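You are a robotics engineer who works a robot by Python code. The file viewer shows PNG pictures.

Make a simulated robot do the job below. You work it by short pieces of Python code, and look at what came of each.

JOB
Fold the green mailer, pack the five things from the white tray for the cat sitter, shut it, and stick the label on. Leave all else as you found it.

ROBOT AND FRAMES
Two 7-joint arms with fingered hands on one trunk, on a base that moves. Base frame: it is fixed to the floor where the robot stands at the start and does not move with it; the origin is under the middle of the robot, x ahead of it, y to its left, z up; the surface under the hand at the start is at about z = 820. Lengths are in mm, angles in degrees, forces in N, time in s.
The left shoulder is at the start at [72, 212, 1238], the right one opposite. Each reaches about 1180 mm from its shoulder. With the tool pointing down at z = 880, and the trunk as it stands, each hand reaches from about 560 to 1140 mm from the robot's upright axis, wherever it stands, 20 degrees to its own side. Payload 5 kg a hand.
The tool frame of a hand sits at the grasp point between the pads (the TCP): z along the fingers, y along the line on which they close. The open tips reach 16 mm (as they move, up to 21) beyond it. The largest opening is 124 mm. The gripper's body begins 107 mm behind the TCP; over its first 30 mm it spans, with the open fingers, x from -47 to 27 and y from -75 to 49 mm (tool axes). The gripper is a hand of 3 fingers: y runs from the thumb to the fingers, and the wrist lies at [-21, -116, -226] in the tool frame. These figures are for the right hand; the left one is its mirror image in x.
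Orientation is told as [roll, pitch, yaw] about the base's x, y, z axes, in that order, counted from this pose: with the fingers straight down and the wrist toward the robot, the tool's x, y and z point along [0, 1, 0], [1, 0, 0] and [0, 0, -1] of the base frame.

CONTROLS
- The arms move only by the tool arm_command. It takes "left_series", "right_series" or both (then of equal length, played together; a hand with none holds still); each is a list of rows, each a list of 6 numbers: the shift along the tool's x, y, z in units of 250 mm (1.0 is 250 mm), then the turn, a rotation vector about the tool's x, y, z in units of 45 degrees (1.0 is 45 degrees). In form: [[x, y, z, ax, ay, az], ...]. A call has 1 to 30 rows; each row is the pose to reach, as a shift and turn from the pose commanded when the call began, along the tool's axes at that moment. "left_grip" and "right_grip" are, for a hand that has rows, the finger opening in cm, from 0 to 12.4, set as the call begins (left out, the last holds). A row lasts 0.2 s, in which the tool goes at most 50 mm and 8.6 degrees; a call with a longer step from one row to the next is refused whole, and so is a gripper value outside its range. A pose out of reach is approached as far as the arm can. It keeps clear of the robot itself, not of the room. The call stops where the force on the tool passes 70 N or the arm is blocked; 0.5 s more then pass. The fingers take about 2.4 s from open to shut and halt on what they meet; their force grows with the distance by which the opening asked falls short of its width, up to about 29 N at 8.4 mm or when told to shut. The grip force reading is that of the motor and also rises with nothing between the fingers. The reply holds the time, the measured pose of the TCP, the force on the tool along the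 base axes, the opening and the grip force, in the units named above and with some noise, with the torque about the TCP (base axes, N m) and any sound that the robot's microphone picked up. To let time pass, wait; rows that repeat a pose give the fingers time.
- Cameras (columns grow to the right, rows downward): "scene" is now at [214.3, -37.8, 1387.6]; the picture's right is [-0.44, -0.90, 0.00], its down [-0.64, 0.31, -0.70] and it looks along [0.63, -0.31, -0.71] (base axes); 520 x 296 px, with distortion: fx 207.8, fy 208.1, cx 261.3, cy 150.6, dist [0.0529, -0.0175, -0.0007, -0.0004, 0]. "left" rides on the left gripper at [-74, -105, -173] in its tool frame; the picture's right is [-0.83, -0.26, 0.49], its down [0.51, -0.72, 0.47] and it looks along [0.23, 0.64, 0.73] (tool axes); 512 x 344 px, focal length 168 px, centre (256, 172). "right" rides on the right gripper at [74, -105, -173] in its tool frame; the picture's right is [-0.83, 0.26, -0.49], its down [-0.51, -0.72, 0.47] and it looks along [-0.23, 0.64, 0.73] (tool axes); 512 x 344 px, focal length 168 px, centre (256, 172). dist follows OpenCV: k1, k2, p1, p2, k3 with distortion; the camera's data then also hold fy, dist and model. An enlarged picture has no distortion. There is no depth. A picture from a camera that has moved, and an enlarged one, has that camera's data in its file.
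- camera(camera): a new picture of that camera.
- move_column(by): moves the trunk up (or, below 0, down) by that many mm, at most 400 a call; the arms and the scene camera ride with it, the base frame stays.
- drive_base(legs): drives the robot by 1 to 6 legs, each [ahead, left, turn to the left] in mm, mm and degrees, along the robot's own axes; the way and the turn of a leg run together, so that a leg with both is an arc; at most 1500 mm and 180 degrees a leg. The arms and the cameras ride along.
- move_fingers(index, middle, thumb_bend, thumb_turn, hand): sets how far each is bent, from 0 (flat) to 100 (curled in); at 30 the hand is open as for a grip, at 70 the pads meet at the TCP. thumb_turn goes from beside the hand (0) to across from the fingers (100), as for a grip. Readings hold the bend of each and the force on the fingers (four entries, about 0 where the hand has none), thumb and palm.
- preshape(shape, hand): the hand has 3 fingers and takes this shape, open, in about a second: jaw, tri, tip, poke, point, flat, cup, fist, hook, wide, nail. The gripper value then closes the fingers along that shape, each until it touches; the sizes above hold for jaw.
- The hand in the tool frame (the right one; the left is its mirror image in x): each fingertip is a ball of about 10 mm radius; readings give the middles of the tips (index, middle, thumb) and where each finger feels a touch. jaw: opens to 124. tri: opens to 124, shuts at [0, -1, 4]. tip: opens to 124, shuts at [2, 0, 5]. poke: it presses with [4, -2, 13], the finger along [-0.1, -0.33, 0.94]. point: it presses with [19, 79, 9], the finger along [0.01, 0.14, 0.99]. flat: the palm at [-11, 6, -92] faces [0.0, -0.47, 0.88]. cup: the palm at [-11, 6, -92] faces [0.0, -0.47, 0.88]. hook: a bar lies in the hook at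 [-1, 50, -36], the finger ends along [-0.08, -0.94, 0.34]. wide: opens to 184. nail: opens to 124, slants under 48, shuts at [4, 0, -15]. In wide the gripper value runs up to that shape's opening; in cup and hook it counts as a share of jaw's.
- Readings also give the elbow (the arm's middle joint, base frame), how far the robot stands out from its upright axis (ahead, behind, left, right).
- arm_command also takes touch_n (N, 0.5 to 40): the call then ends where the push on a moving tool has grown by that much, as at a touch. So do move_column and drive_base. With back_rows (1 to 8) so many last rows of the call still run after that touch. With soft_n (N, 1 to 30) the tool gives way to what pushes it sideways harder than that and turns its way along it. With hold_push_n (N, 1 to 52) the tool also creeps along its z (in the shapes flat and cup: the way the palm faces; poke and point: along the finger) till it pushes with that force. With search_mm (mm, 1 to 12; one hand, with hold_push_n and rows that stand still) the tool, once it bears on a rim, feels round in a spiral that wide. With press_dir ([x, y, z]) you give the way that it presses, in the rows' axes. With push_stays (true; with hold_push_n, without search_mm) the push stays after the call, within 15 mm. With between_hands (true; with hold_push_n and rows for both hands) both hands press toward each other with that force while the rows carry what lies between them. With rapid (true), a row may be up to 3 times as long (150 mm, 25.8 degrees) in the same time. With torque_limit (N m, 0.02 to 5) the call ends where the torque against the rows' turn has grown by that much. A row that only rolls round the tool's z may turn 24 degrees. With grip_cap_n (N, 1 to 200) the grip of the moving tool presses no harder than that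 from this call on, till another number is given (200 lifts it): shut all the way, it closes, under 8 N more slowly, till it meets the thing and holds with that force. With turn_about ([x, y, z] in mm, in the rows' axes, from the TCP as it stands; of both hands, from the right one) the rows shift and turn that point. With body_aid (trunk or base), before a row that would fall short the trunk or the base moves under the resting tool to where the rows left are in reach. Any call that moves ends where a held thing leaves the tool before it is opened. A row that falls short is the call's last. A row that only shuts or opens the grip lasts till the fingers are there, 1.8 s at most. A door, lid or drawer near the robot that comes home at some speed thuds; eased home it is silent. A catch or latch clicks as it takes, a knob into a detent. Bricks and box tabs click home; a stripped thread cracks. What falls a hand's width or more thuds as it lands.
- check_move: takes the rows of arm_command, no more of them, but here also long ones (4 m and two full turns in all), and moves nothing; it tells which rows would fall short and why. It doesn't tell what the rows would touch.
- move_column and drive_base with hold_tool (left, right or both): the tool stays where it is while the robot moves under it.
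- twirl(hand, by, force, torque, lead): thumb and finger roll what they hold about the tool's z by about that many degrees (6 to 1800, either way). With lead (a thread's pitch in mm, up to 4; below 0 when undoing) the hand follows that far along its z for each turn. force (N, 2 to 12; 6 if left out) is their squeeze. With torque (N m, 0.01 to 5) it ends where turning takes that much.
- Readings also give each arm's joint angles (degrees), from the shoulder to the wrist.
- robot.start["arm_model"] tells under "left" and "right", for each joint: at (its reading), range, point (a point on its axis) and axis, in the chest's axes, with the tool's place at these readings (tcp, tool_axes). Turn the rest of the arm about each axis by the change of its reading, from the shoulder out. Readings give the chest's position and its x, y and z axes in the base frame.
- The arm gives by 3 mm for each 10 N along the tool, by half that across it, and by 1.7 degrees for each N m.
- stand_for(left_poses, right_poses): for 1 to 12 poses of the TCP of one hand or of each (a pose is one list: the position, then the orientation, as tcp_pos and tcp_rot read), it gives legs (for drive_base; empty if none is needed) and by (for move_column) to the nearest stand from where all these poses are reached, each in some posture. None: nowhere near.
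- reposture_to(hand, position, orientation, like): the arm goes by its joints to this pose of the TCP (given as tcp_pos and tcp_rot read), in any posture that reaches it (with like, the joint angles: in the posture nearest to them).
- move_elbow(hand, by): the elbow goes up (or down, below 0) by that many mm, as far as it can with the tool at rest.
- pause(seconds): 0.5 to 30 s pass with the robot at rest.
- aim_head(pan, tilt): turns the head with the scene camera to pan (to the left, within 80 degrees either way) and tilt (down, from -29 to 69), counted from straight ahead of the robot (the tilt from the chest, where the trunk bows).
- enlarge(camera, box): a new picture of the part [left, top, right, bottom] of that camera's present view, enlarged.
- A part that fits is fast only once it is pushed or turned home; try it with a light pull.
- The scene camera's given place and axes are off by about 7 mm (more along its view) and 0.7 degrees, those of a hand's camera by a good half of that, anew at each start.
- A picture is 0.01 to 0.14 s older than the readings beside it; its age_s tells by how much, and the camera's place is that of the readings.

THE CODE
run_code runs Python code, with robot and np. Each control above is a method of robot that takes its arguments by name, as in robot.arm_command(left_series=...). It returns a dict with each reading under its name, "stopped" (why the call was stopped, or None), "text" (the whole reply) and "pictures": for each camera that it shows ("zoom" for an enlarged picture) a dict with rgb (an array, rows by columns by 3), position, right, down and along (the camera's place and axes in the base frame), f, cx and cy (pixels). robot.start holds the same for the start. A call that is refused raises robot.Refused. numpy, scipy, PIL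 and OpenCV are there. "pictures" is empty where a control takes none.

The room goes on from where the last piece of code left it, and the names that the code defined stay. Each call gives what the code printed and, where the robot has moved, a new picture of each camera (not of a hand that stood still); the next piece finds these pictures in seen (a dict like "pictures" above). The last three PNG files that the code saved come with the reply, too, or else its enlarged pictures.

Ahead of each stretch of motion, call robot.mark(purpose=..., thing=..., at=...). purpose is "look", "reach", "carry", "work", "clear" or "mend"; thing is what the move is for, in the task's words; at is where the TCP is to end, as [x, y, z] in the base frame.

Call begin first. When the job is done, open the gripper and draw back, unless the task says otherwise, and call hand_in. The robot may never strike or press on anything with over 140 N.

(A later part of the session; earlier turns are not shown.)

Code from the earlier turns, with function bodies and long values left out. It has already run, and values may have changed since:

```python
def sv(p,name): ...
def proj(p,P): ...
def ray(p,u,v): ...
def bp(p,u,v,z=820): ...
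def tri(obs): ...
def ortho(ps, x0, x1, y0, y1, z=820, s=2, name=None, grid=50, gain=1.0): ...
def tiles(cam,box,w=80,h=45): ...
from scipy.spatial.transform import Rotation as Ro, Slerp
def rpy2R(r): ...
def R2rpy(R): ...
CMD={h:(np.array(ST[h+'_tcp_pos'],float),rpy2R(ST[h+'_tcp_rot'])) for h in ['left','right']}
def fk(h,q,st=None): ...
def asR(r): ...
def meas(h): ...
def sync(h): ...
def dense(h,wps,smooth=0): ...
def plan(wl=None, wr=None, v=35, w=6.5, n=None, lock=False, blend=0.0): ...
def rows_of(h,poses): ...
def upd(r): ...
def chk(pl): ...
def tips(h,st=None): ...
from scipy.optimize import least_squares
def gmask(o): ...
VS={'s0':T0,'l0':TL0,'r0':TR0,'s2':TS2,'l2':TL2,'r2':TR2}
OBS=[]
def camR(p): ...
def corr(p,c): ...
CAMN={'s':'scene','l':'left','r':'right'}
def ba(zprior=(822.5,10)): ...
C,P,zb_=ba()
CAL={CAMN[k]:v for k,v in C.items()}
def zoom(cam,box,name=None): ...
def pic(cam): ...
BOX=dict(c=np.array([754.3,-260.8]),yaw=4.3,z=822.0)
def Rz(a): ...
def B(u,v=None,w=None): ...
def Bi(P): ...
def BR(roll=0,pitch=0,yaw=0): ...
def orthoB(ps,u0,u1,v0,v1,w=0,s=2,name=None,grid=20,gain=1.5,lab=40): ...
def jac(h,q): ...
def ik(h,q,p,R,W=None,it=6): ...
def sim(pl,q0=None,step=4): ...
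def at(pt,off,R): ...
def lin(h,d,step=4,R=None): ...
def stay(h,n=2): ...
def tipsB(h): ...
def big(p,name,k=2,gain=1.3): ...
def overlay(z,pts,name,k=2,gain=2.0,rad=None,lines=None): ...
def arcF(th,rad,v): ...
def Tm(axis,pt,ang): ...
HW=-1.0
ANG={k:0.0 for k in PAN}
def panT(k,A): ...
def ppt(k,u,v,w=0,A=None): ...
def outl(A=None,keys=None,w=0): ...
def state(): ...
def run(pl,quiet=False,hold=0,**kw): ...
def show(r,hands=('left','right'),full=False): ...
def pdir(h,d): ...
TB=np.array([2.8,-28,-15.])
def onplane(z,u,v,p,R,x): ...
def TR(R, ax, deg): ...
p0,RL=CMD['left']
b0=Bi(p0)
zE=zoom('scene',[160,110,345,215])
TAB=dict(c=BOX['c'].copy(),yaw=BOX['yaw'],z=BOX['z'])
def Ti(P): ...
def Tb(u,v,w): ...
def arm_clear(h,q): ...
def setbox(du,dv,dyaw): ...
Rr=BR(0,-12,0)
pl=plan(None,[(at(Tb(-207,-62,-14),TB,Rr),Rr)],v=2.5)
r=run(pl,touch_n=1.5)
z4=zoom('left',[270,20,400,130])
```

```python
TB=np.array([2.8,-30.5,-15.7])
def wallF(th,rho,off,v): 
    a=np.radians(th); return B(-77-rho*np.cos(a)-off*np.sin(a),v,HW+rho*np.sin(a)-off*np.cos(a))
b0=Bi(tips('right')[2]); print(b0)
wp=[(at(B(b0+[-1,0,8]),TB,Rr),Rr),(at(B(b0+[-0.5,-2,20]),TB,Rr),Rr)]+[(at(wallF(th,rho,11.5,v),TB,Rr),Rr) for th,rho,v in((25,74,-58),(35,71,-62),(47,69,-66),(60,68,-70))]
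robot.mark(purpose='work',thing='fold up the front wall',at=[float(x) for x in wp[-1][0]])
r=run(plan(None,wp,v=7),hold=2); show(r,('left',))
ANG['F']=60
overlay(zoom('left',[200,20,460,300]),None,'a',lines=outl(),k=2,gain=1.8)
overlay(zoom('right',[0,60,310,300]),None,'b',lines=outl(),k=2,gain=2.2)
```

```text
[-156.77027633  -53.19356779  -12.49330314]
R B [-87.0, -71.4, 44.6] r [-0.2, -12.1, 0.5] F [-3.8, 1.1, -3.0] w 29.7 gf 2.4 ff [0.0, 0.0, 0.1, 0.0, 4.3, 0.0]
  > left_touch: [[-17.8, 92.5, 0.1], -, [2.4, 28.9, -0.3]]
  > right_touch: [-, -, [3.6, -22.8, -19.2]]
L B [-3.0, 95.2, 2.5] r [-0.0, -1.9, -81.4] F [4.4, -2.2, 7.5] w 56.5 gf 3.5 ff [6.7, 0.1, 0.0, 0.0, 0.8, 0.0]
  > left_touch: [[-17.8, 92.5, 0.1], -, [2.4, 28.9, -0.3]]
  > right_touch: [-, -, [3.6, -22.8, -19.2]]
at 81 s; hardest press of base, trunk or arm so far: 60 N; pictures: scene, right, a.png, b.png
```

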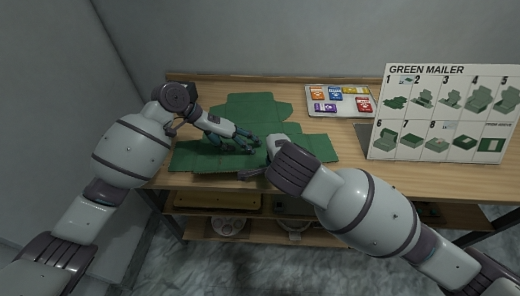

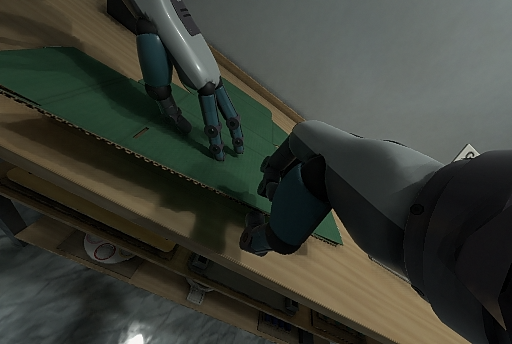

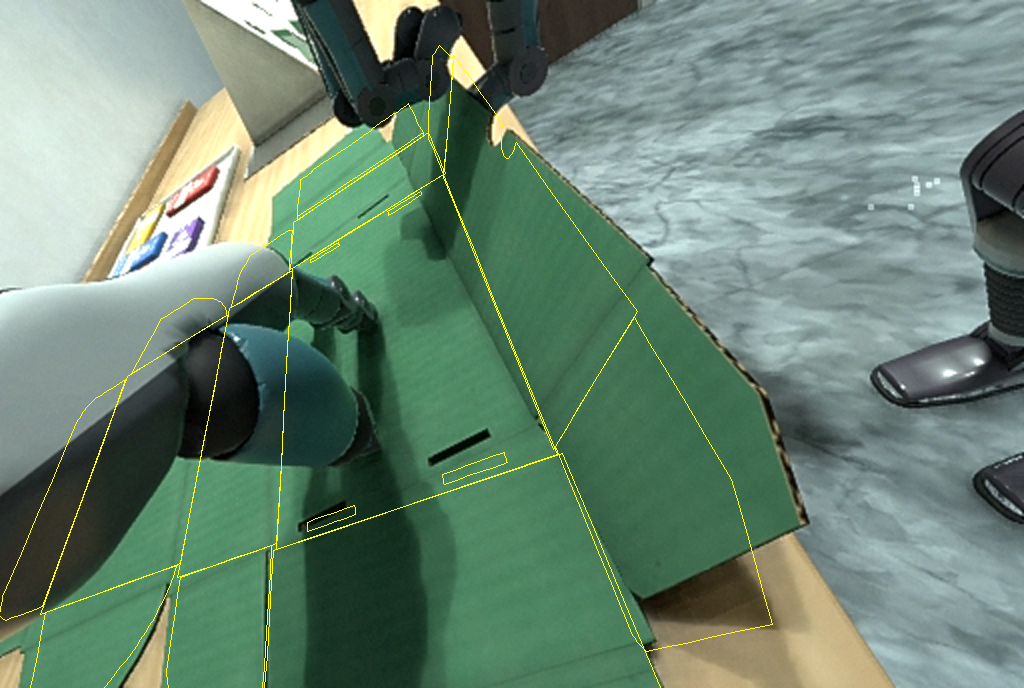

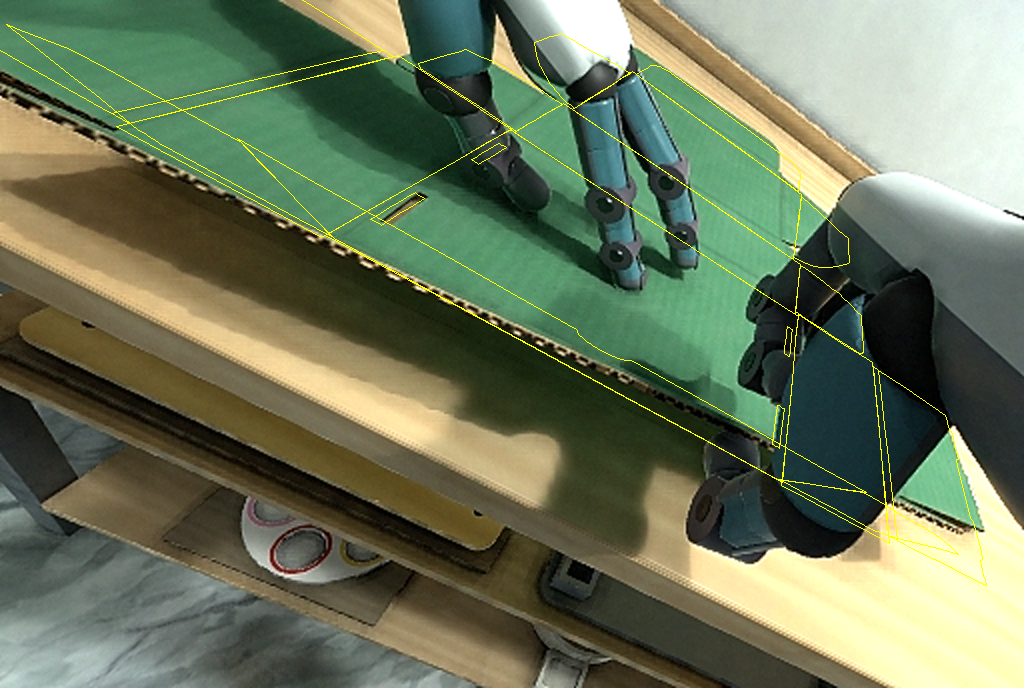

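```python
sync('left')
r=run(stay('left',6),hold_push_n=15,push_stays=True,press_dir=pdir('left',[0,0,-1])); show(r,('right',)); print(tipsB('left'))
zL=zoom('left',[200,20,460,300]); overlay(zL,None,'a',lines=outl(),k=2,gain=1.8)
zE=zoom('scene',[160,85,345,190]); overlay(zE,None,'b',lines=outl(),k=2.4,gain=1.6)
```

```text
L B [-3.4, 94.9, -0.5] r [0.1, -2.1, -81.5] F [3.0, 1.6, 12.7] w 56.4 gf 6.1 ff [5.9, 0.0, 0.0, 0.0, 6.3, 0.0]
  > left_touch: [[-17.2, 92.1, 1.0], -, [1.3, 29.3, -1.0]]
  > right_touch: [-, -, [4.3, -23.1, -18.5]]
R B [-86.7, -71.4, 44.0] r [-0.2, -12.1, 0.5] F [-1.4, 0.4, -4.3] w 30.0 gf 2.2 ff [0.0, 0.1, 0.0, 0.0, 3.8, 0.1]
  > left_touch: [[-17.2, 92.1, 1.0], -, [1.3, 29.3, -1.0]]
  > right_touch: [-, -, [4.3, -23.1, -18.5]]
[[ -7.4   2.    9.3]
 [ 28.7 -21.1  17.9]
 [  4.1  72.4  14.7]]
at 82 s; hardest press of base, trunk or arm so far: 60 N; pictures: scene, left, a.png, b.png
```

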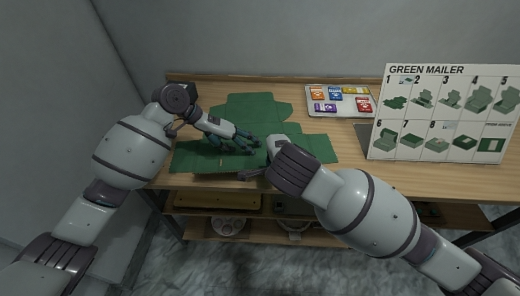

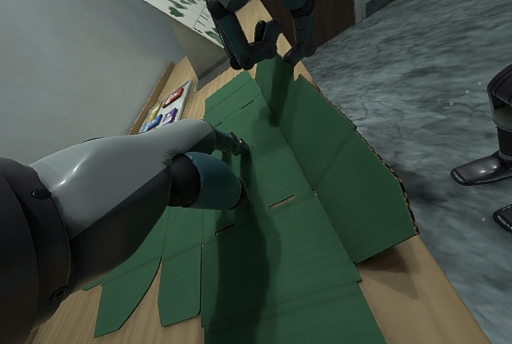

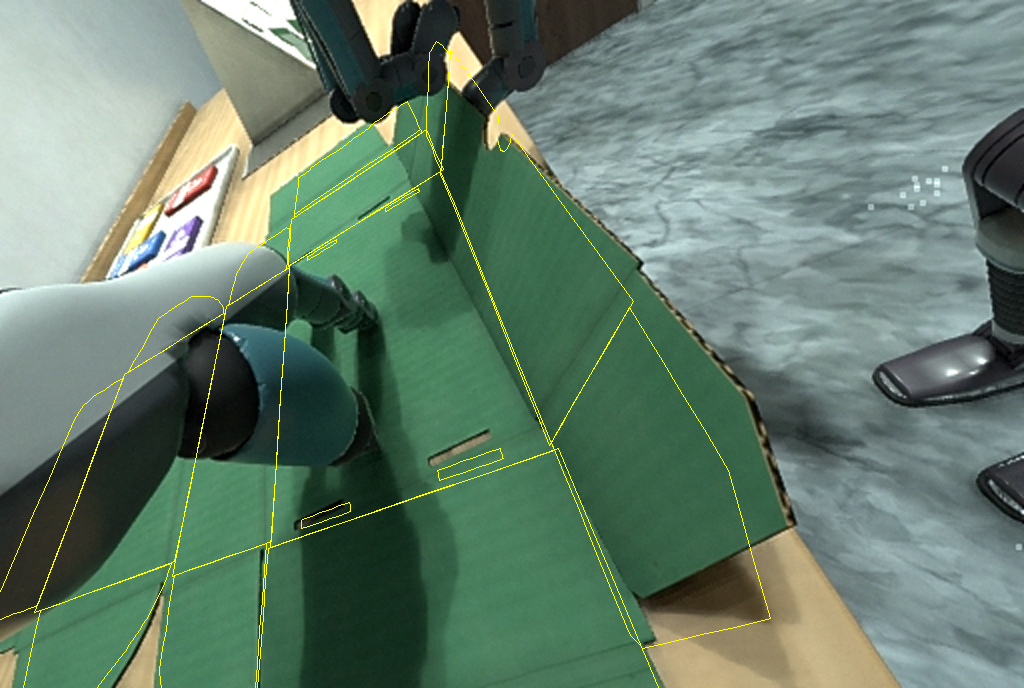

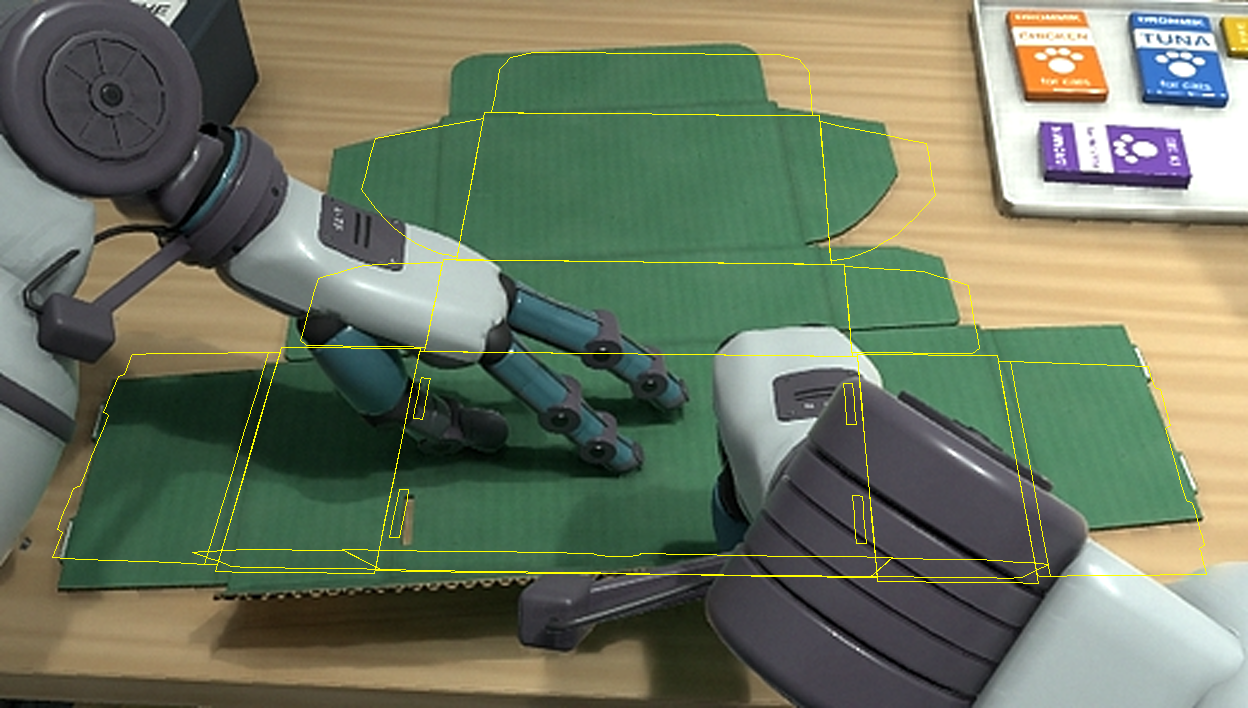

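```python
def PK(z,k,lst): return [(z,(x-k/2)/k,(y-k/2)/k,pn,u,v) for x,y,pn,u,v in lst]
def fit(picks,free=('u','v','yaw'),apply=True,cam=None):
    b0=dict(BOX); A0=dict(ANG)
    def model(x):
        d=dict(zip(free,x)); A=dict(A0)
        for k in A:
            if k in d: A[k]=A0[k]+d[k]
        T=Rz(b0['yaw']+d.get('yaw',0))@Ro.from_euler('xy',[d.get('roll',0),d.get('pitch',0)],degrees=True).as_matrix()
        c=np.r_[b0['c'],b0['z']]+Rz(b0['yaw'])@np.array([d.get('u',0),d.get('v',0),d.get('w',0)])
        return A,T,c
    def res(x):
        A,T,c=model(x); out=[]
        for z,px,py,pn,u,v in picks:
            if cam and z['cam']==cam: z=corr(z,x[len(free):])
            uv,dd=proj(z,T@ppt(pn,u,v,0,A)+c); out+=list((uv-[px,py])*dd/z['f'])
        if cam: out+=list(x[len(free):]/np.array([3,3,4,.4,.4,.4])*0.7)
        return np.array(out)
    s=least_squares(res,np.zeros(len(free)+(6 if cam else 0)),loss='soft_l1',f_scale=1.5)
    A,T,c=model(s.x); d=dict(zip(free,s.x))
    print('fit',{k:round(A[k] if k in A else v,1) for k,v in d.items()},'res mm',np.linalg.norm(s.fun[:2*len(picks)].reshape(-1,2),axis=1).round(1).tolist(), ('cam',s.x[len(free):].round(2)) if cam else '')
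    if apply:
        ANG.update(A); BOX['c']=c[:2]; BOX['yaw']=b0['yaw']+d.get('yaw',0)
        print('box in table frame',Ti(B(0,0,0)).round(1),round(BOX['yaw']-TAB['yaw'],2))
    return s.x
pk=PK(zE,2.4,[(58,589,'iL',-72,286.5),(117,380,'iL',72,286.5),(1124,326,'iR',72,-286.5),(1203,516,'iR',-72,-286.5),(777,101,'lid',306,-113),(333,150,'fL',276,182),(884,123,'fR',276,-182),(409,543,'base',-56,117.5),(411,495,'base',-25,117.5)])
_=fit(pk)
zL1=zoom('left',[80,190,430,344]); overlay(zL1,None,'a',lines=outl(),k=2.4,gain=1.8)
zL2=zoom('left',[190,40,310,150]); overlay(zL2,None,'b',lines=outl(),k=2.4,gain=1.8)
```

```text
fit {'u': np.float64(7.5), 'v': np.float64(-1.2), 'yaw': np.float64(5.5)} res mm [0.8, 1.5, 1.5, 1.4, 0.5, 1.8, 0.7, 0.6, 0.3] 
box in table frame [-45.5  -3.5   0. ] 7.47
at 82 s; hardest press of base, trunk or arm so far: 60 N; pictures: a.png, b.png
```

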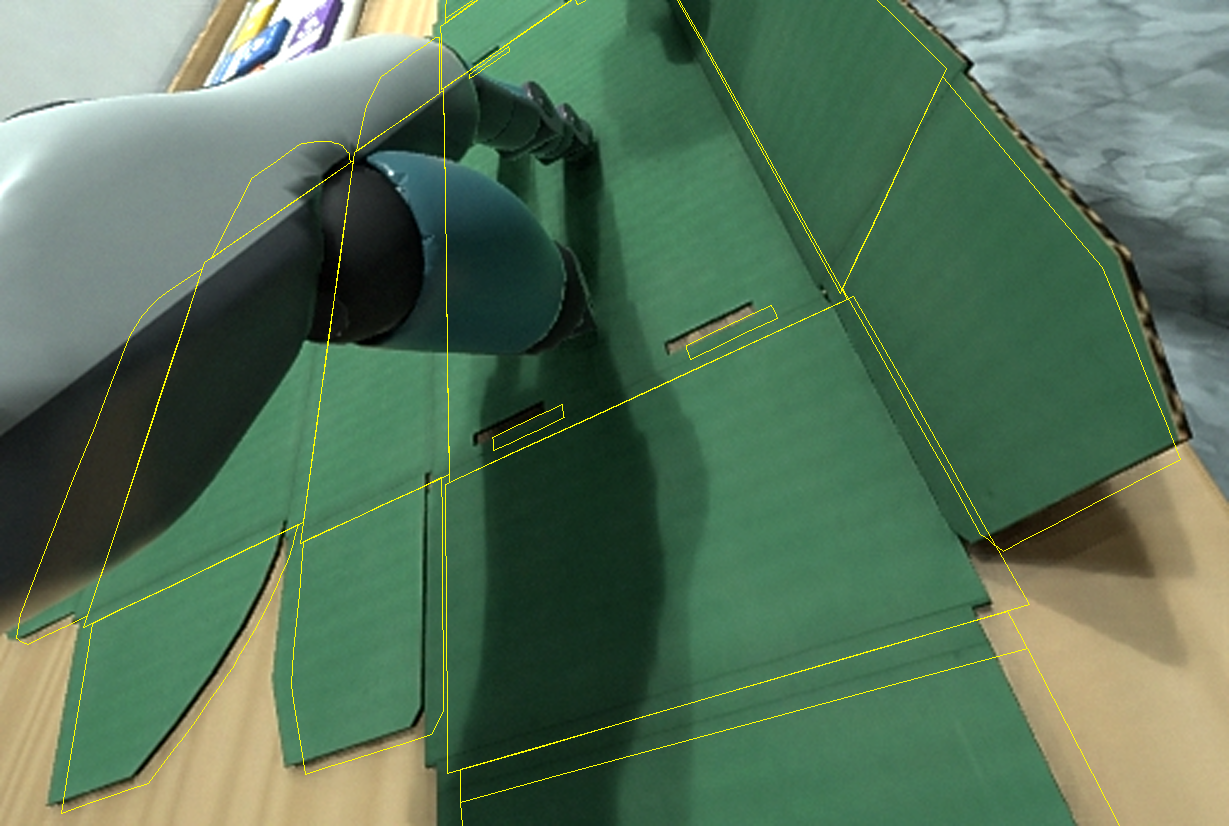

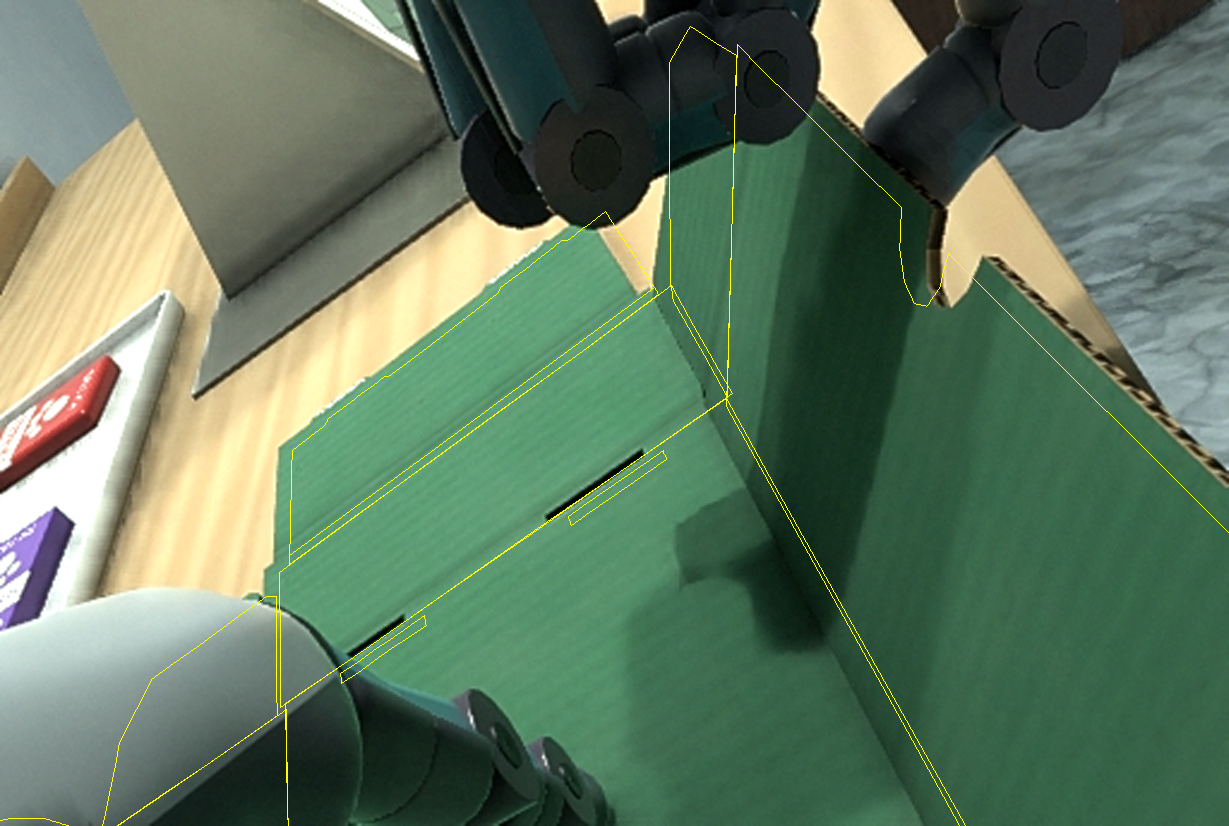

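```python
def uncorr(p,c):
    R=camR(p)@Ro.from_rotvec(np.radians(c[3:6])).as_matrix().T; q=dict(p); q['right'],q['down'],q['along']=R.T; q['position']=p['position']-R@c[:3]; return q
pkL=PK(zL1,2.4,[(50,804,'fL',276,182),(133,775,'fL',222,182),(287,766,'eBL',137.5,193.5),(410,725,'eBL',85,193.5),(426,766,'oL',79,203),(990,604,'oL',-79,203),(666,343,'base',-25,115),(749,302,'base',-56,115),(474,436,'base',56,115),(541,402,'base',25,115)])+PK(zL2,2.4,[(279,448,'iR',72,-286.5),(264,569,'oR',79,-203),(641,450,'base',-56,-120),(546,516,'base',-25,-120),(403,615,'base',25,-120)])
SETS=[dict(box=dict(BOX),ang=dict(ANG),picks=[(uncorr(z,CAL[z['cam']]),)+tuple(r_) for z,*r_ in pk+pkL])]
P_old=P.copy(); EXTRA=[]
def ba2():
    ob=[]
    for i,k,x,y in OBS:
        if (i,k) in[(13,'s0'),(14,'s0'),(14,'s2'),(17,'l0'),(19,'r2'),(22,'s2')]: continue
        p=VS[k][0]; ob.append((i,k,camR(p).T@(np.array([x,y,822])-p['position'])))
    nS=len(SETS); info={}
    def res(x):
        C={'scene':x[0:6],'left':x[6:12],'right':x[12:18]}; b=x[18:21]; S=x[21:21+3*nS].reshape(-1,3); Pp=x[21+3*nS:].reshape(-1,2); out=[]
        cc={k:corr(VS[k][0],C[CAMN[k[0]]]) for k in VS}
        for i,k,d in ob:
            q=cc[k]; dd=camR(q)@d; X=(q['position']+dd*(822-q['position'][2])/dd[2])[:2]
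            if k[1]=='0': X=Rz(b[2])[:2,:2]@X+b[:2]
            out+=list((X-Pp[i])/1.5)
        info['a']=np.sqrt(np.mean(np.square(out)))*1.5; n=len(out)
        for s,st in zip(S,SETS):
            T=Rz(st['box']['yaw']+s[2]); c=np.r_[st['box']['c']+s[:2],822]
            for z,px,py,pn,u,v in st['picks']:
                z2=corr(z,C[z['cam']]); uv,dd=proj(z2,T@ppt(pn,u,v,0,st['ang'])+c); out+=list((uv-[px,py])*dd/z['f']/0.8)
        for z,px,py,X,sg in EXTRA:
            uv,dd=proj(corr(z,C[z['cam']]),X); out+=list((uv-[px,py])*dd/z['f']/sg)
        info['b']=np.sqrt(np.mean(np.square(out[n:])))*0.8
        out+=list(C['scene']/np.array([4,4,7,.5,.5,.5]))+list(C['left']/np.array([2.5,2.5,4,.3,.3,.3]))+list(C['right']/np.array([2.5,2.5,4,.3,.3,.3]))+list(b/np.array([10,10,1]))+[(Pp[:,0].mean()-P_old[:,0].mean()-0.3)/0.8]
        return np.array(out)
    x0=np.r_[CAL['scene'],CAL['left'],CAL['right'],0,7,0,np.zeros(3*nS),P_old.ravel()]
    s=least_squares(res,x0,loss='soft_l1',f_scale=2.0); x=s.x; res(x)
    C={'scene':x[0:6],'left':x[6:12],'right':x[12:18]}
    print(info,'sets',x[21:21+3*nS].round(2),'shift',(x[21+3*nS:].reshape(-1,2)-P_old).mean(0).round(2))
    for k in C: print(k,C[k].round(2))
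    return C,x[21:21+3*nS].reshape(-1,3)
C2,Sx=ba2()
```

```text
{'a': np.float64(0.639163134772), 'b': np.float64(0.6497981138498155)} sets [ 2.09 -3.96 -0.18] shift [-0.37 -4.99]
scene [ 5.03  2.26 -1.91 -0.42  0.56  0.68]
left [ 2.72  1.73 -1.33 -0.08  0.29  0.03]
right [ 1.57  3.12 -8.83 -0.46 -0.08 -0.05]
at 82 s; hardest press of base, trunk or arm so far: 60 N; pictures: none, as the robot has not moved
```

```python
CAL_old=CAL; CAL=C2
BOX['c']=SETS[0]['box']['c']+Sx[0,:2]; BOX['yaw']=SETS[0]['box']['yaw']+Sx[0,2]
def zat(cam,X,w=70,h=None):
    uv,_=proj(pic(cam),np.asarray(X)); W,H=(520,296) if cam=='scene' else (512,344); h=h or w*H/W
    l=np.clip(uv[0]-w/2,0,W-w); t=np.clip(uv[1]-h/2,0,H-h); return zoom(cam,[l,t,l+w,t+h])
allt=np.r_[tips('left'),tips('right')]
e1=zat('scene',tips('left')[:2].mean(0),50); overlay(e1,allt,'a',rad=8,gain=2)
e2=zat('right',tips('left')[:2].mean(0),70); overlay(e2,allt,'b',rad=8,gain=2.6)
e3=zat('left',tips('right').mean(0),80); overlay(e3,allt,'c',rad=8,gain=2.6)
```

```text
at 82 s; hardest press of base, trunk or arm so far: 60 N; pictures: a.png, b.png, c.png
```

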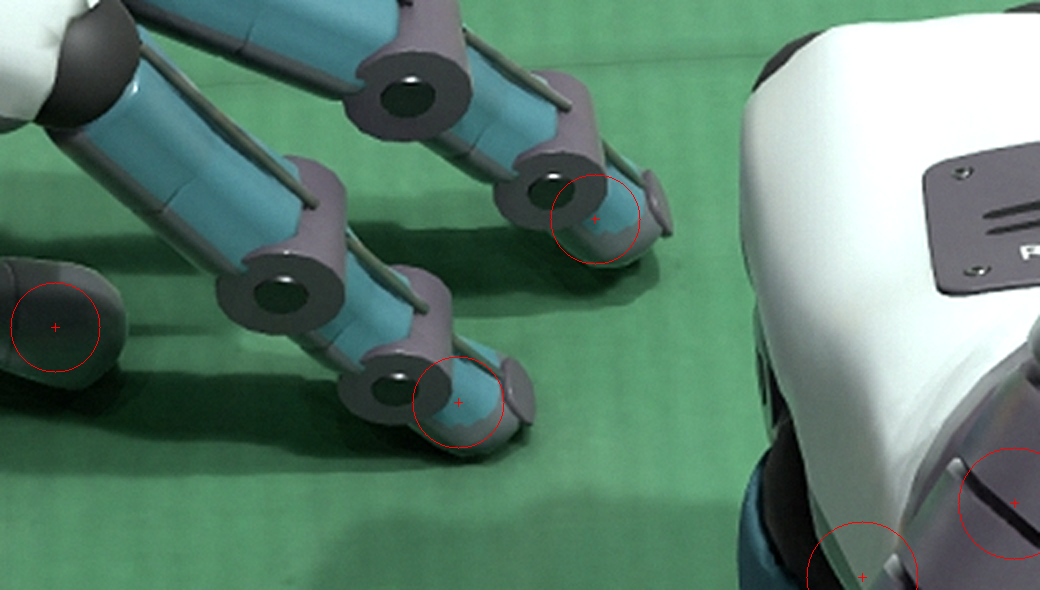

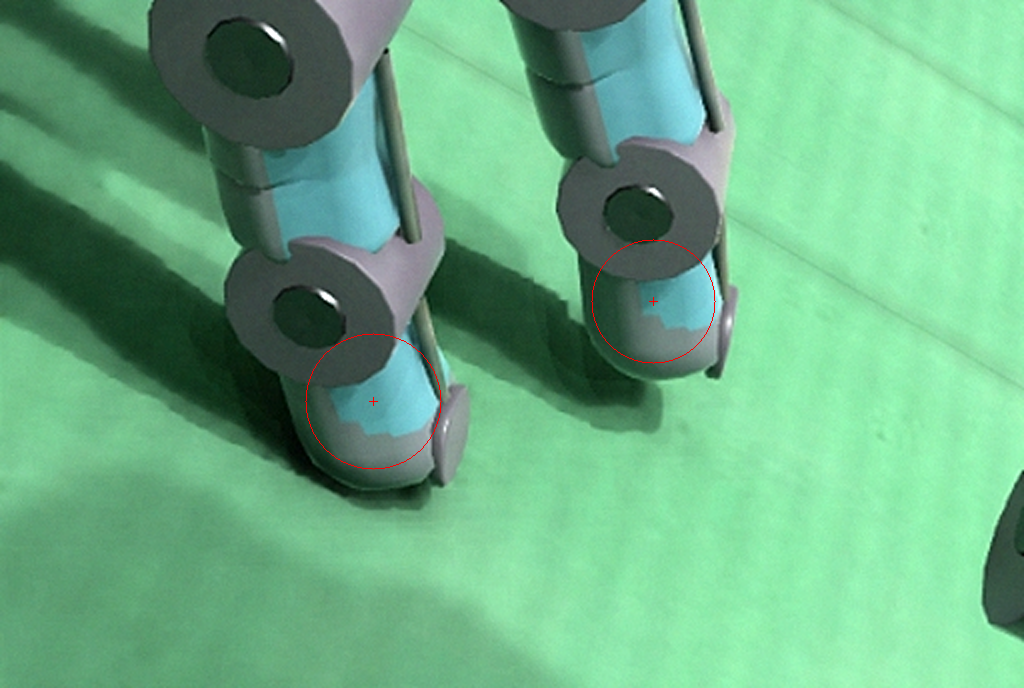

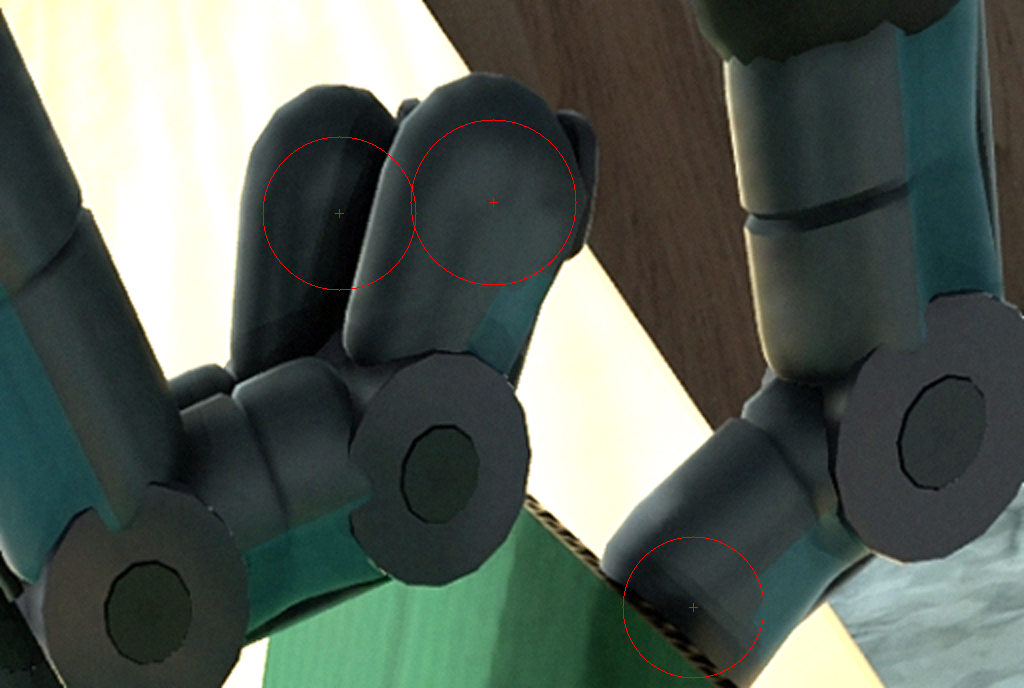

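```python
sync('right'); b0=Bi(tips('right')[2]); print(b0, Bi(meas('left')[0]))
Rr=BR(0,-12,-3)
wp=[(at(wallF(th,rho,11.5,v),TB,Rr),Rr) for th,rho,v in((64,68,-57),(76,68,-51),(88,69,-45),(100,70,-42),(110,70,-42),(119,70,-42))]
robot.mark(purpose='work',thing='fold up the front wall',at=[float(x) for x in wp[-1][0]])
pl=plan(None,wp,v=7); sim(pl)
r=run(pl,hold=2); show(r,('left',))
ANG['F']=116
zL=zoom('left',[150,0,460,330]); overlay(zL,None,'a',lines=outl(keys=['base','F','eFL','eFR','oL','oR','iR']),k=2,gain=1.8)
zE=zoom('scene',[160,85,345,190]); overlay(zE,None,'b',lines=outl(),k=2.4,gain=1.6)
```

```text
[-134.21327133  -50.90387387   51.92745552] [ -3.07652996 100.92261421  -0.5       ]
right n 13 q [ 66.  26. -53. 119.   9. -89.  54.] elbow [-395. -459.   86.] wrist [-216.  -90.  253.] {'table': 107, 'wall': 674, 'card': 260} err 0.2
R B [-20.5, -47.1, 57.4] r [-0.1, -12.0, -3.1] F [-3.4, -0.6, -0.2] w 29.5 gf 1.9 ff [0.0, 0.1, 0.1, 0.0, 4.3, 0.1]
  > left_touch: [[-17.9, 92.1, 1.0], -, [2.1, 30.0, -1.6]]
  > right_touch: [-, -, [-2.6, -22.7, -5.4]]
L B [-2.5, 101.6, -2.5] r [0.0, -2.5, -86.8] F [2.9, 1.2, 14.9] w 56.1 gf 7.2 ff [7.9, 0.1, 0.0, 0.0, 6.4, 0.1]
  > left_touch: [[-17.9, 92.1, 1.0], -, [2.1, 30.0, -1.6]]
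  > right_touch: [-, -, [-2.6, -22.7, -5.4]]
at 86 s; hardest press of base, trunk or arm so far: 60 N; pictures: scene, right, a.png, b.png
```

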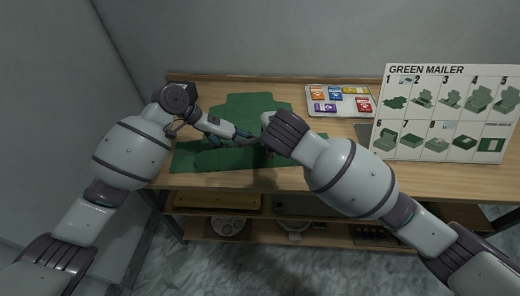

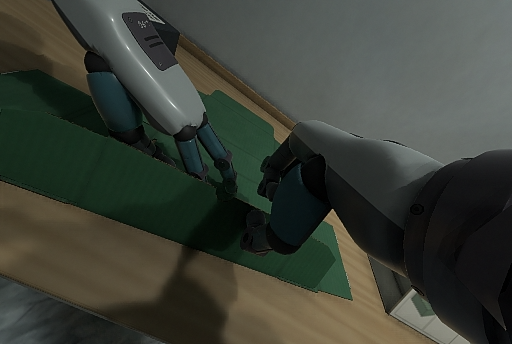

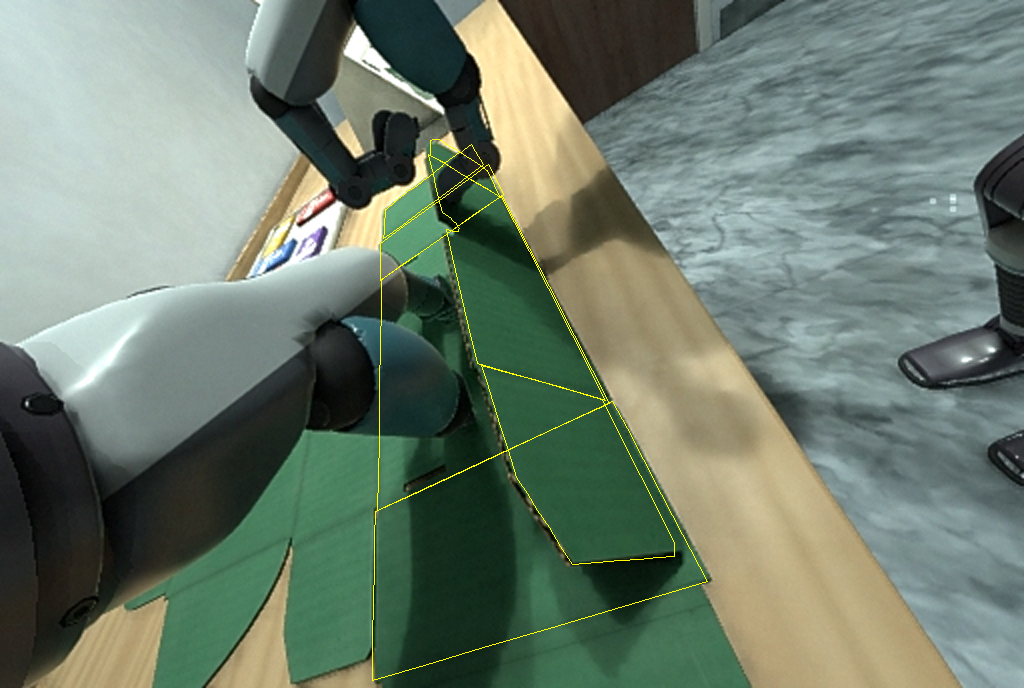

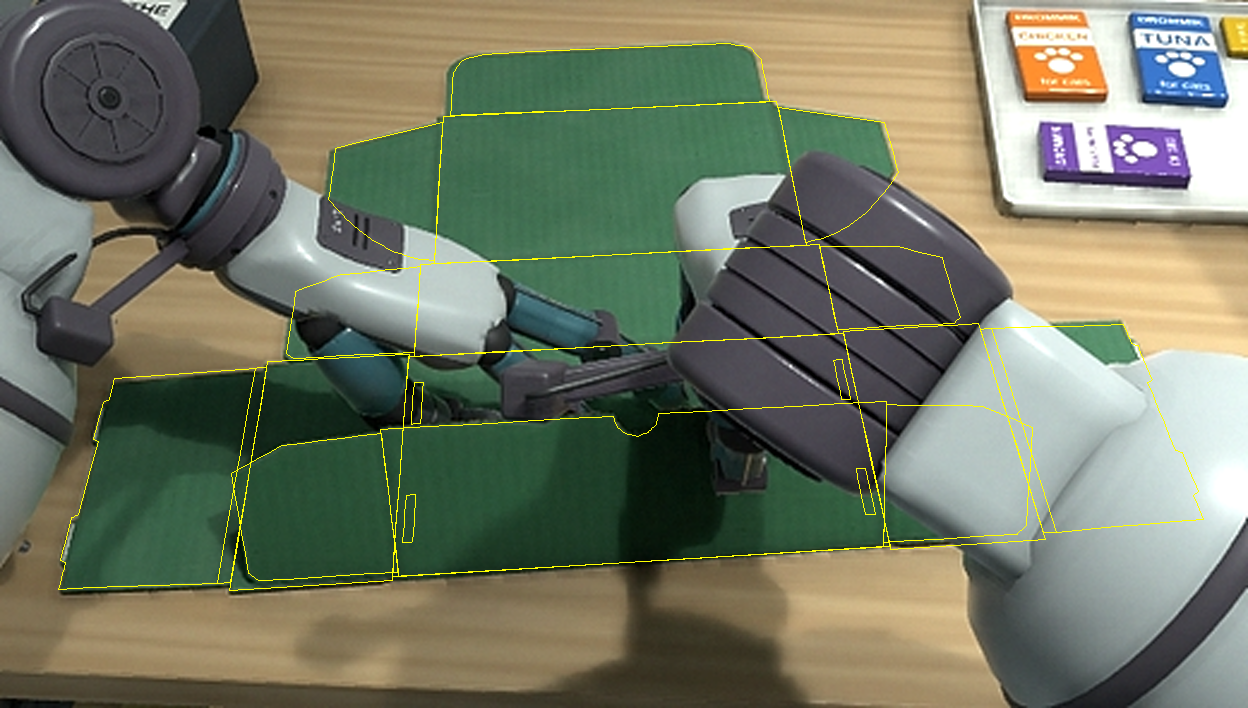

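```python
wp=[(at(wallF(th,rho,11.5,v),TB,Rr),Rr) for th,rho,v in((105,70,-42),(92,69,-44),(80,68,-50),(70,67,-64))]
robot.mark(purpose='clear',thing='front wall of the mailer',at=[float(x) for x in wp[-1][0]])
r=run(plan(None,wp,v=10),hold=1)
ANG['F']=85
zL=zoom('left',[150,0,460,330]); overlay(zL,None,'a',lines=outl(keys=['base','F','eFL','eFR','oL','oR','iR']),k=2,gain=1.8)
```

```text
R B [-80.2, -69.9, 49.7] r [-0.2, -12.0, -3.1] F [-0.8, 0.3, 0.3] w 28.7 gf 0.3 ff [0.1, 0.0, 0.0, 0.0, 0.7, 0.1]
  > left_touch: [[-18.3, 92.0, 1.1], -, [1.7, 30.0, -2.0]]
  > right_touch: [-, -, [4.6, -20.2, -17.6]]
at 88 s; hardest press of base, trunk or arm so far: 60 N; pictures: scene, right, a.png
```

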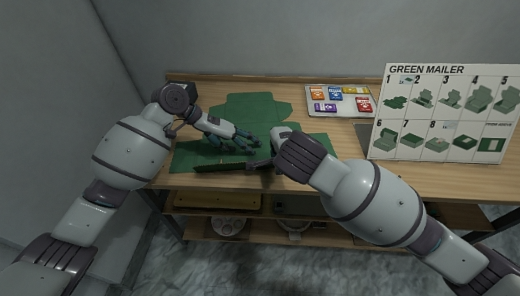

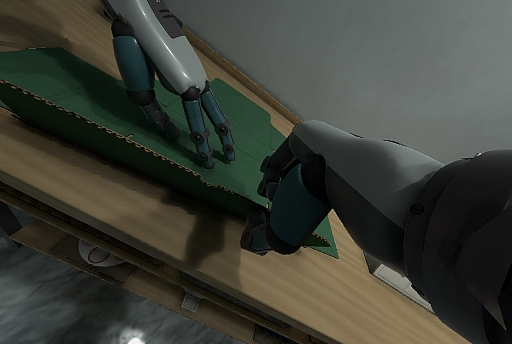

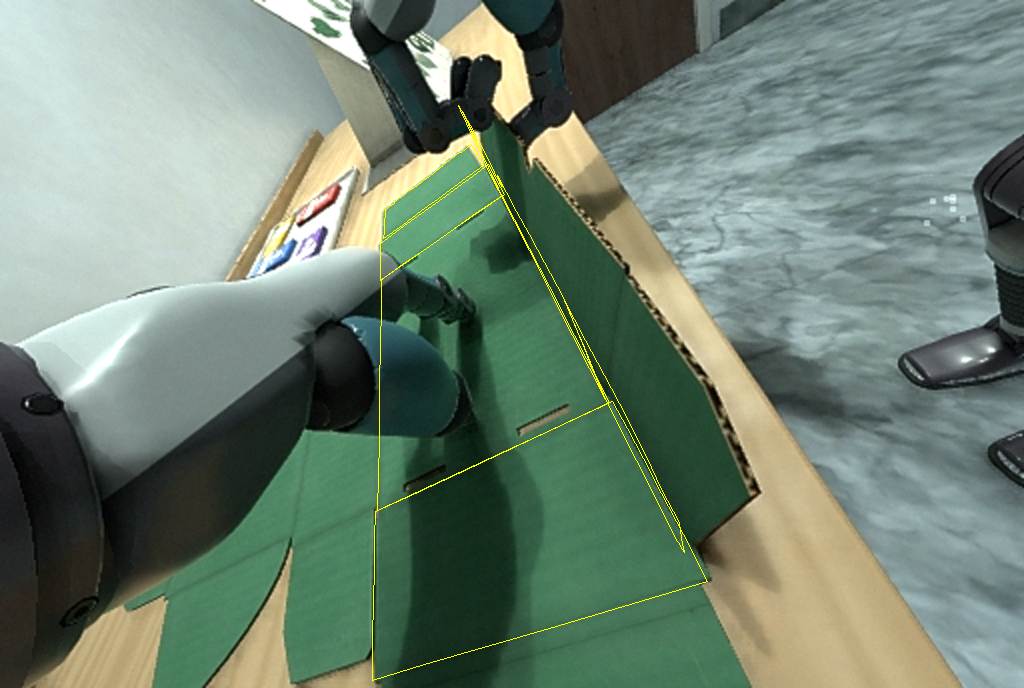

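```python
ANG['F']=61
b0=Bi(CMD['right'][0]); print(b0)
Rr=BR(0,-10,10)
TH=np.array([0,-63,3.5])
def wallFin(th,rho,v,off=11.5): return wallF(th,rho,-off,v)
tgt=at(wallFin(61,64,-72)+[0,0,34],TH,Rr); print(Bi(tgt))
robot.mark(purpose='reach',thing='front wall of the mailer',at=[float(x) for x in tgt])
pl=plan(None,[(B(b0+[-9,0,8]),None),(B(b0+[-6,0,36]),None),(tgt,Rr)],v=18,blend=1); sim(pl)
r=run(pl)
r=upd(robot.preshape(shape='jaw',hand='right')); show(r,('right',),True)
zL=zoom('left',[150,0,460,330]); overlay(zL,None,'a',lines=outl(keys=['base','F','eFL','eFR']),k=2,gain=1.8)
```

```text
[-77.81599932 -68.52836328  49.01056318]
[-37.46790676 -61.3319034  108.93763422]
right n 6 q [ 69.  31. -49. 123.  24. -85.  44.] elbow [-387. -498.  119.] wrist [-213. -139.  311.] {'table': 134, 'wall': 704, 'card': 263} err 0.3
R B [-38.1, -61.3, 108.3] r [-0.1, -9.7, 9.5] F [0.1, -0.2, 0.0] w 28.7 gf 0.0 ff [0.0, 0.1, 0.1, 0.0, 0.0, 0.0]
  > left_touch: [[-17.4, 91.8, 1.0], -, [2.2, 30.1, -2.3]]
R B [-38.6, -61.6, 108.4] r [0.0, -9.8, 9.5] F [0.8, 0.2, -1.4] w 113.2 gf 0.0 ff [0.0, 0.0, 0.0, 0.0, 0.1, 0.0]
   q [68.9, 31.2, -48.6, 123.1, 24.1, -85.8, 43.8] el [-403. -441.  119.] bend [33.0, 36.0, 33.0, 99.0] tips [[9.1, 66.3, 4.7], [-16.1, 62.6, 5.1], [1.9, -69.9, 3.2]]
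  > left_touch: [[-18.5, 91.5, 1.6], -, [2.2, 29.9, -1.8]]
at 91 s; hardest press of base, trunk or arm so far: 60 N; pictures: scene, right, a.png
```

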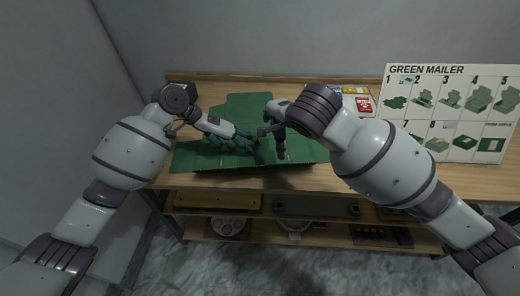

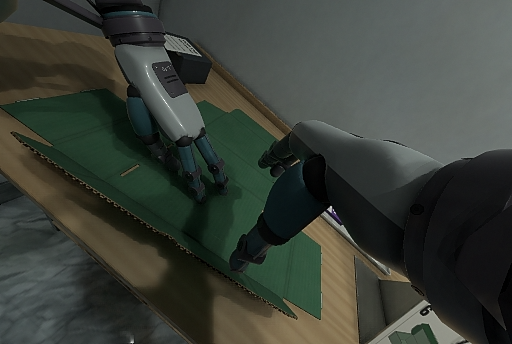

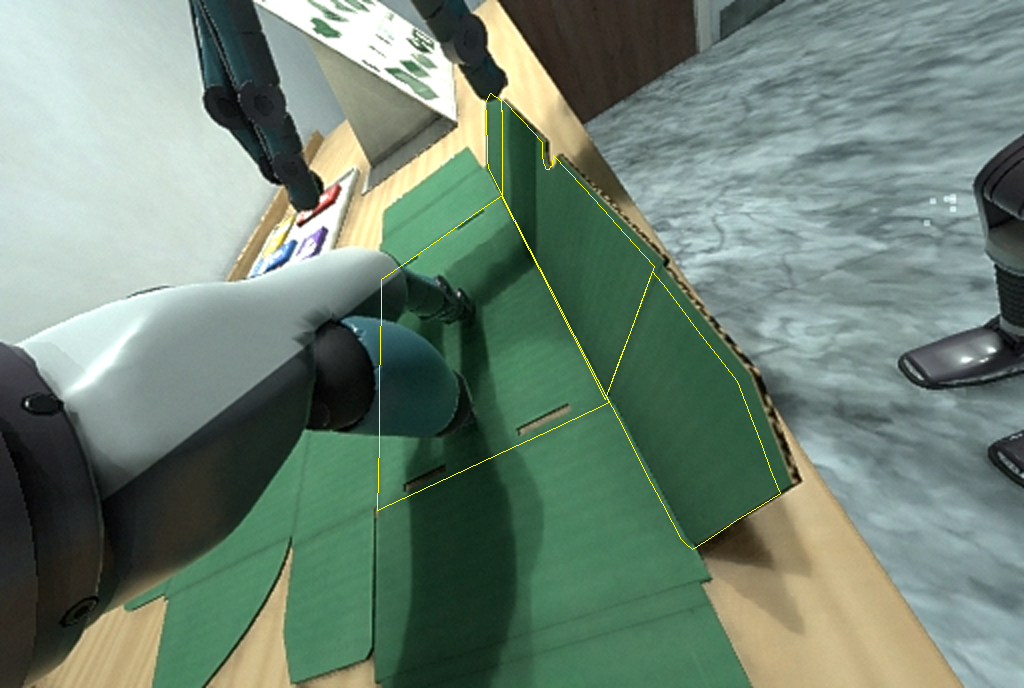

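```python
ANG['F']=57
def RrF(th): return BR(0,-10-(57-th)*0.17,10)
wp=[(at(wallFin(th,64,-72,off),TH,RrF(th)),RrF(th)) for th,off in((57,16),(50,12),(42,12),(34,12),(26,12))]
robot.mark(purpose='work',thing='tip the mailer by its front wall',at=[float(x) for x in wp[-1][0]])
pl=plan(None,wp,v=9,blend=1); sim(pl)
r=run(pl,hold=2,right_grip=10.5); print(tipsB('right'))
ANG['F']=26
zL=zoom('left',[150,0,460,330]); overlay(zL,None,'a',lines=outl(keys=['base','F','eFL','eFR']),k=2,gain=1.8)
```

```text
right n 8 q [ 61.  35. -51. 127.  14. -78.  47.] elbow [-443. -522.   89.] wrist [-263. -149.  245.] {'table': 129, 'wall': 724, 'card': 258} err 0.2
R B [-70.5, -63.3, 58.9] r [-0.1, -15.4, 9.7] F [0.6, 0.8, 0.3] w 102.8 gf 0.0 ff [0.0, 0.0, 0.1, 0.1, 1.3, 0.1]
  > left_touch: [[-17.6, 92.2, 0.8], -, [2.1, 29.8, -2.0]]
  > right_touch: [-, -, [4.7, -72.3, 13.4]]
[[ -11.6  -44.4   70.3]
 [  -7.7  -69.1   70.4]
 [-131.   -73.1   39.5]]
at 93 s; hardest press of base, trunk or arm so far: 60 N; pictures: scene, right, a.png
```

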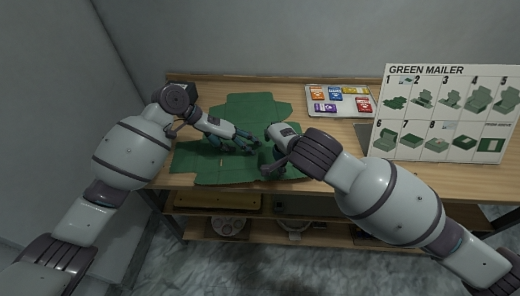

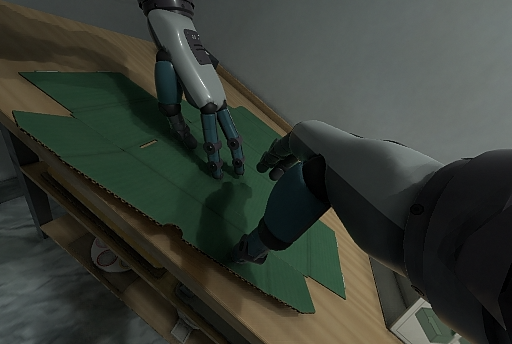

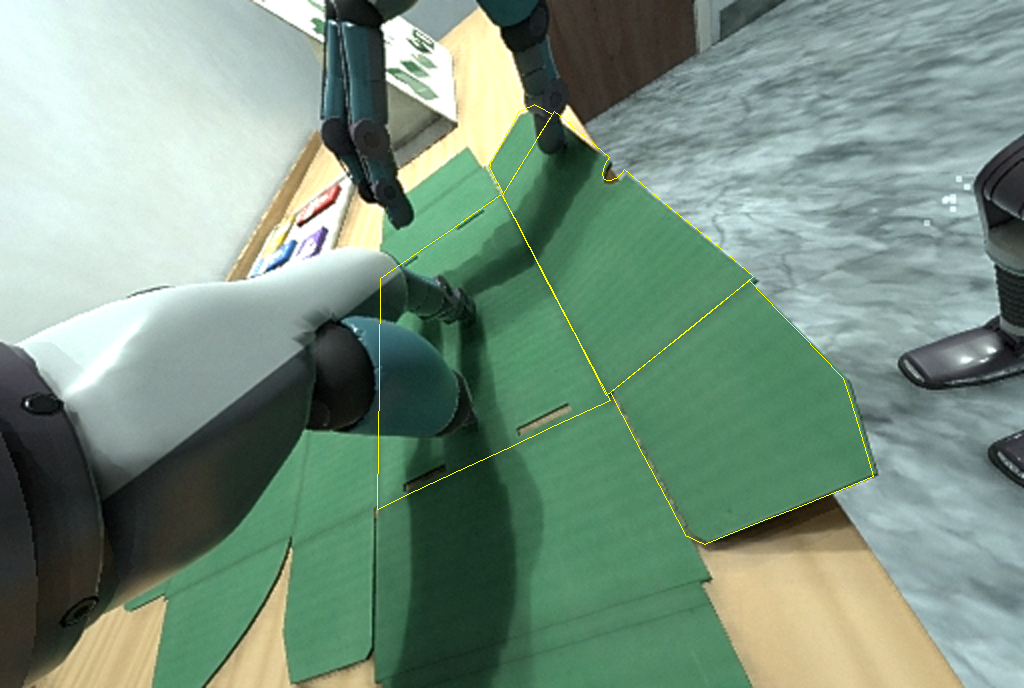

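```python
sync('left'); pL,RL=CMD['left']; bl=Bi(pL)
LT=np.array([3,114,-11.])
RL2=TR(BR(0,0,-82),'x',2)
wl=[(B(bl+[0,3,16]),RL),(B(bl+[15,35,48]),RL),(at(B(110,165,66),LT,RL2),RL2),(at(B(168,205,52),LT,RL2),RL2)]
wr=[(at(wallFin(th,64,-72,12),TH,RrF(26)),RrF(26)) for th in (20,14,8,4)]
pl=plan(wl,wr,v=22,lock=True,blend=1); sim(pl)
robot.mark(purpose='reach',thing='back wall of the mailer',at=[float(x) for x in wl[-1][0]])
r=run(pl)
r=upd(robot.move_fingers(index=7,middle=9,hand='left')); show(r,('left',),True)
ANG['F']=4
zE=zoom('scene',[160,85,345,190]); overlay(zE,None,'b',lines=outl(),k=2.4,gain=1.6)
zL=zoom('left',[150,60,460,344]); overlay(zL,None,'a',lines=outl(),k=2,gain=1.8)
```

```text
left n 14 q [ 73.  36. -19.  67.  74. -95. -67.] elbow [-375.  423.  172.] wrist [ 56. 436. 274.] {'table': 72, 'wall': 134, 'card': 582} err 0.3
right n 14 q [ 58.  36. -52. 127.  11. -76.  48.] elbow [-459. -528.   83.] wrist [-273. -150.  222.] {'table': 128, 'wall': 734, 'card': 277} err 0.1
STOPPED: stopped in row 3 (left hand): the held thing left the tool; the commanded pose is now the measured one
L B [1.3, 112.9, 12.4] r [0.0, -1.3, -87.3] F [-0.6, -0.9, 0.5] w 50.1 gf 0.1 ff [0.0, 0.0, 0.0, 0.0, 0.0, 0.0]
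R B [-73.6, -63.6, 52.0] r [-0.0, -15.1, 9.8] F [0.6, 0.3, 1.2] w 104.1 gf 0.1 ff [0.0, 0.1, 0.0, 0.1, 1.4, 0.2]
  > right_touch: [-, -, [5.9, -74.1, 12.9]]
L B [1.1, 113.1, 12.3] r [-0.1, -1.3, -87.3] F [0.1, -0.8, -0.4] w 65.0 gf 0.1 ff [0.0, 0.0, 0.0, 0.0, 0.2, 0.0]
   q [57.9, 30.8, -21.9, 98.2, 71.4, -89.8, -47.7] el [-343.  441.   78.] bend [12.0, 9.0, 100.0, 94.0] tips [[-13.1, 101.7, -13.9], [14.5, 115.4, -9.9], [4.2, 23.5, -12.7]]
  > right_touch: [-, -, [3.2, -71.8, 14.5]]
at 95 s; hardest press of base, trunk or arm so far: 60 N; pictures: scene, right, left, b.png, a.png
```

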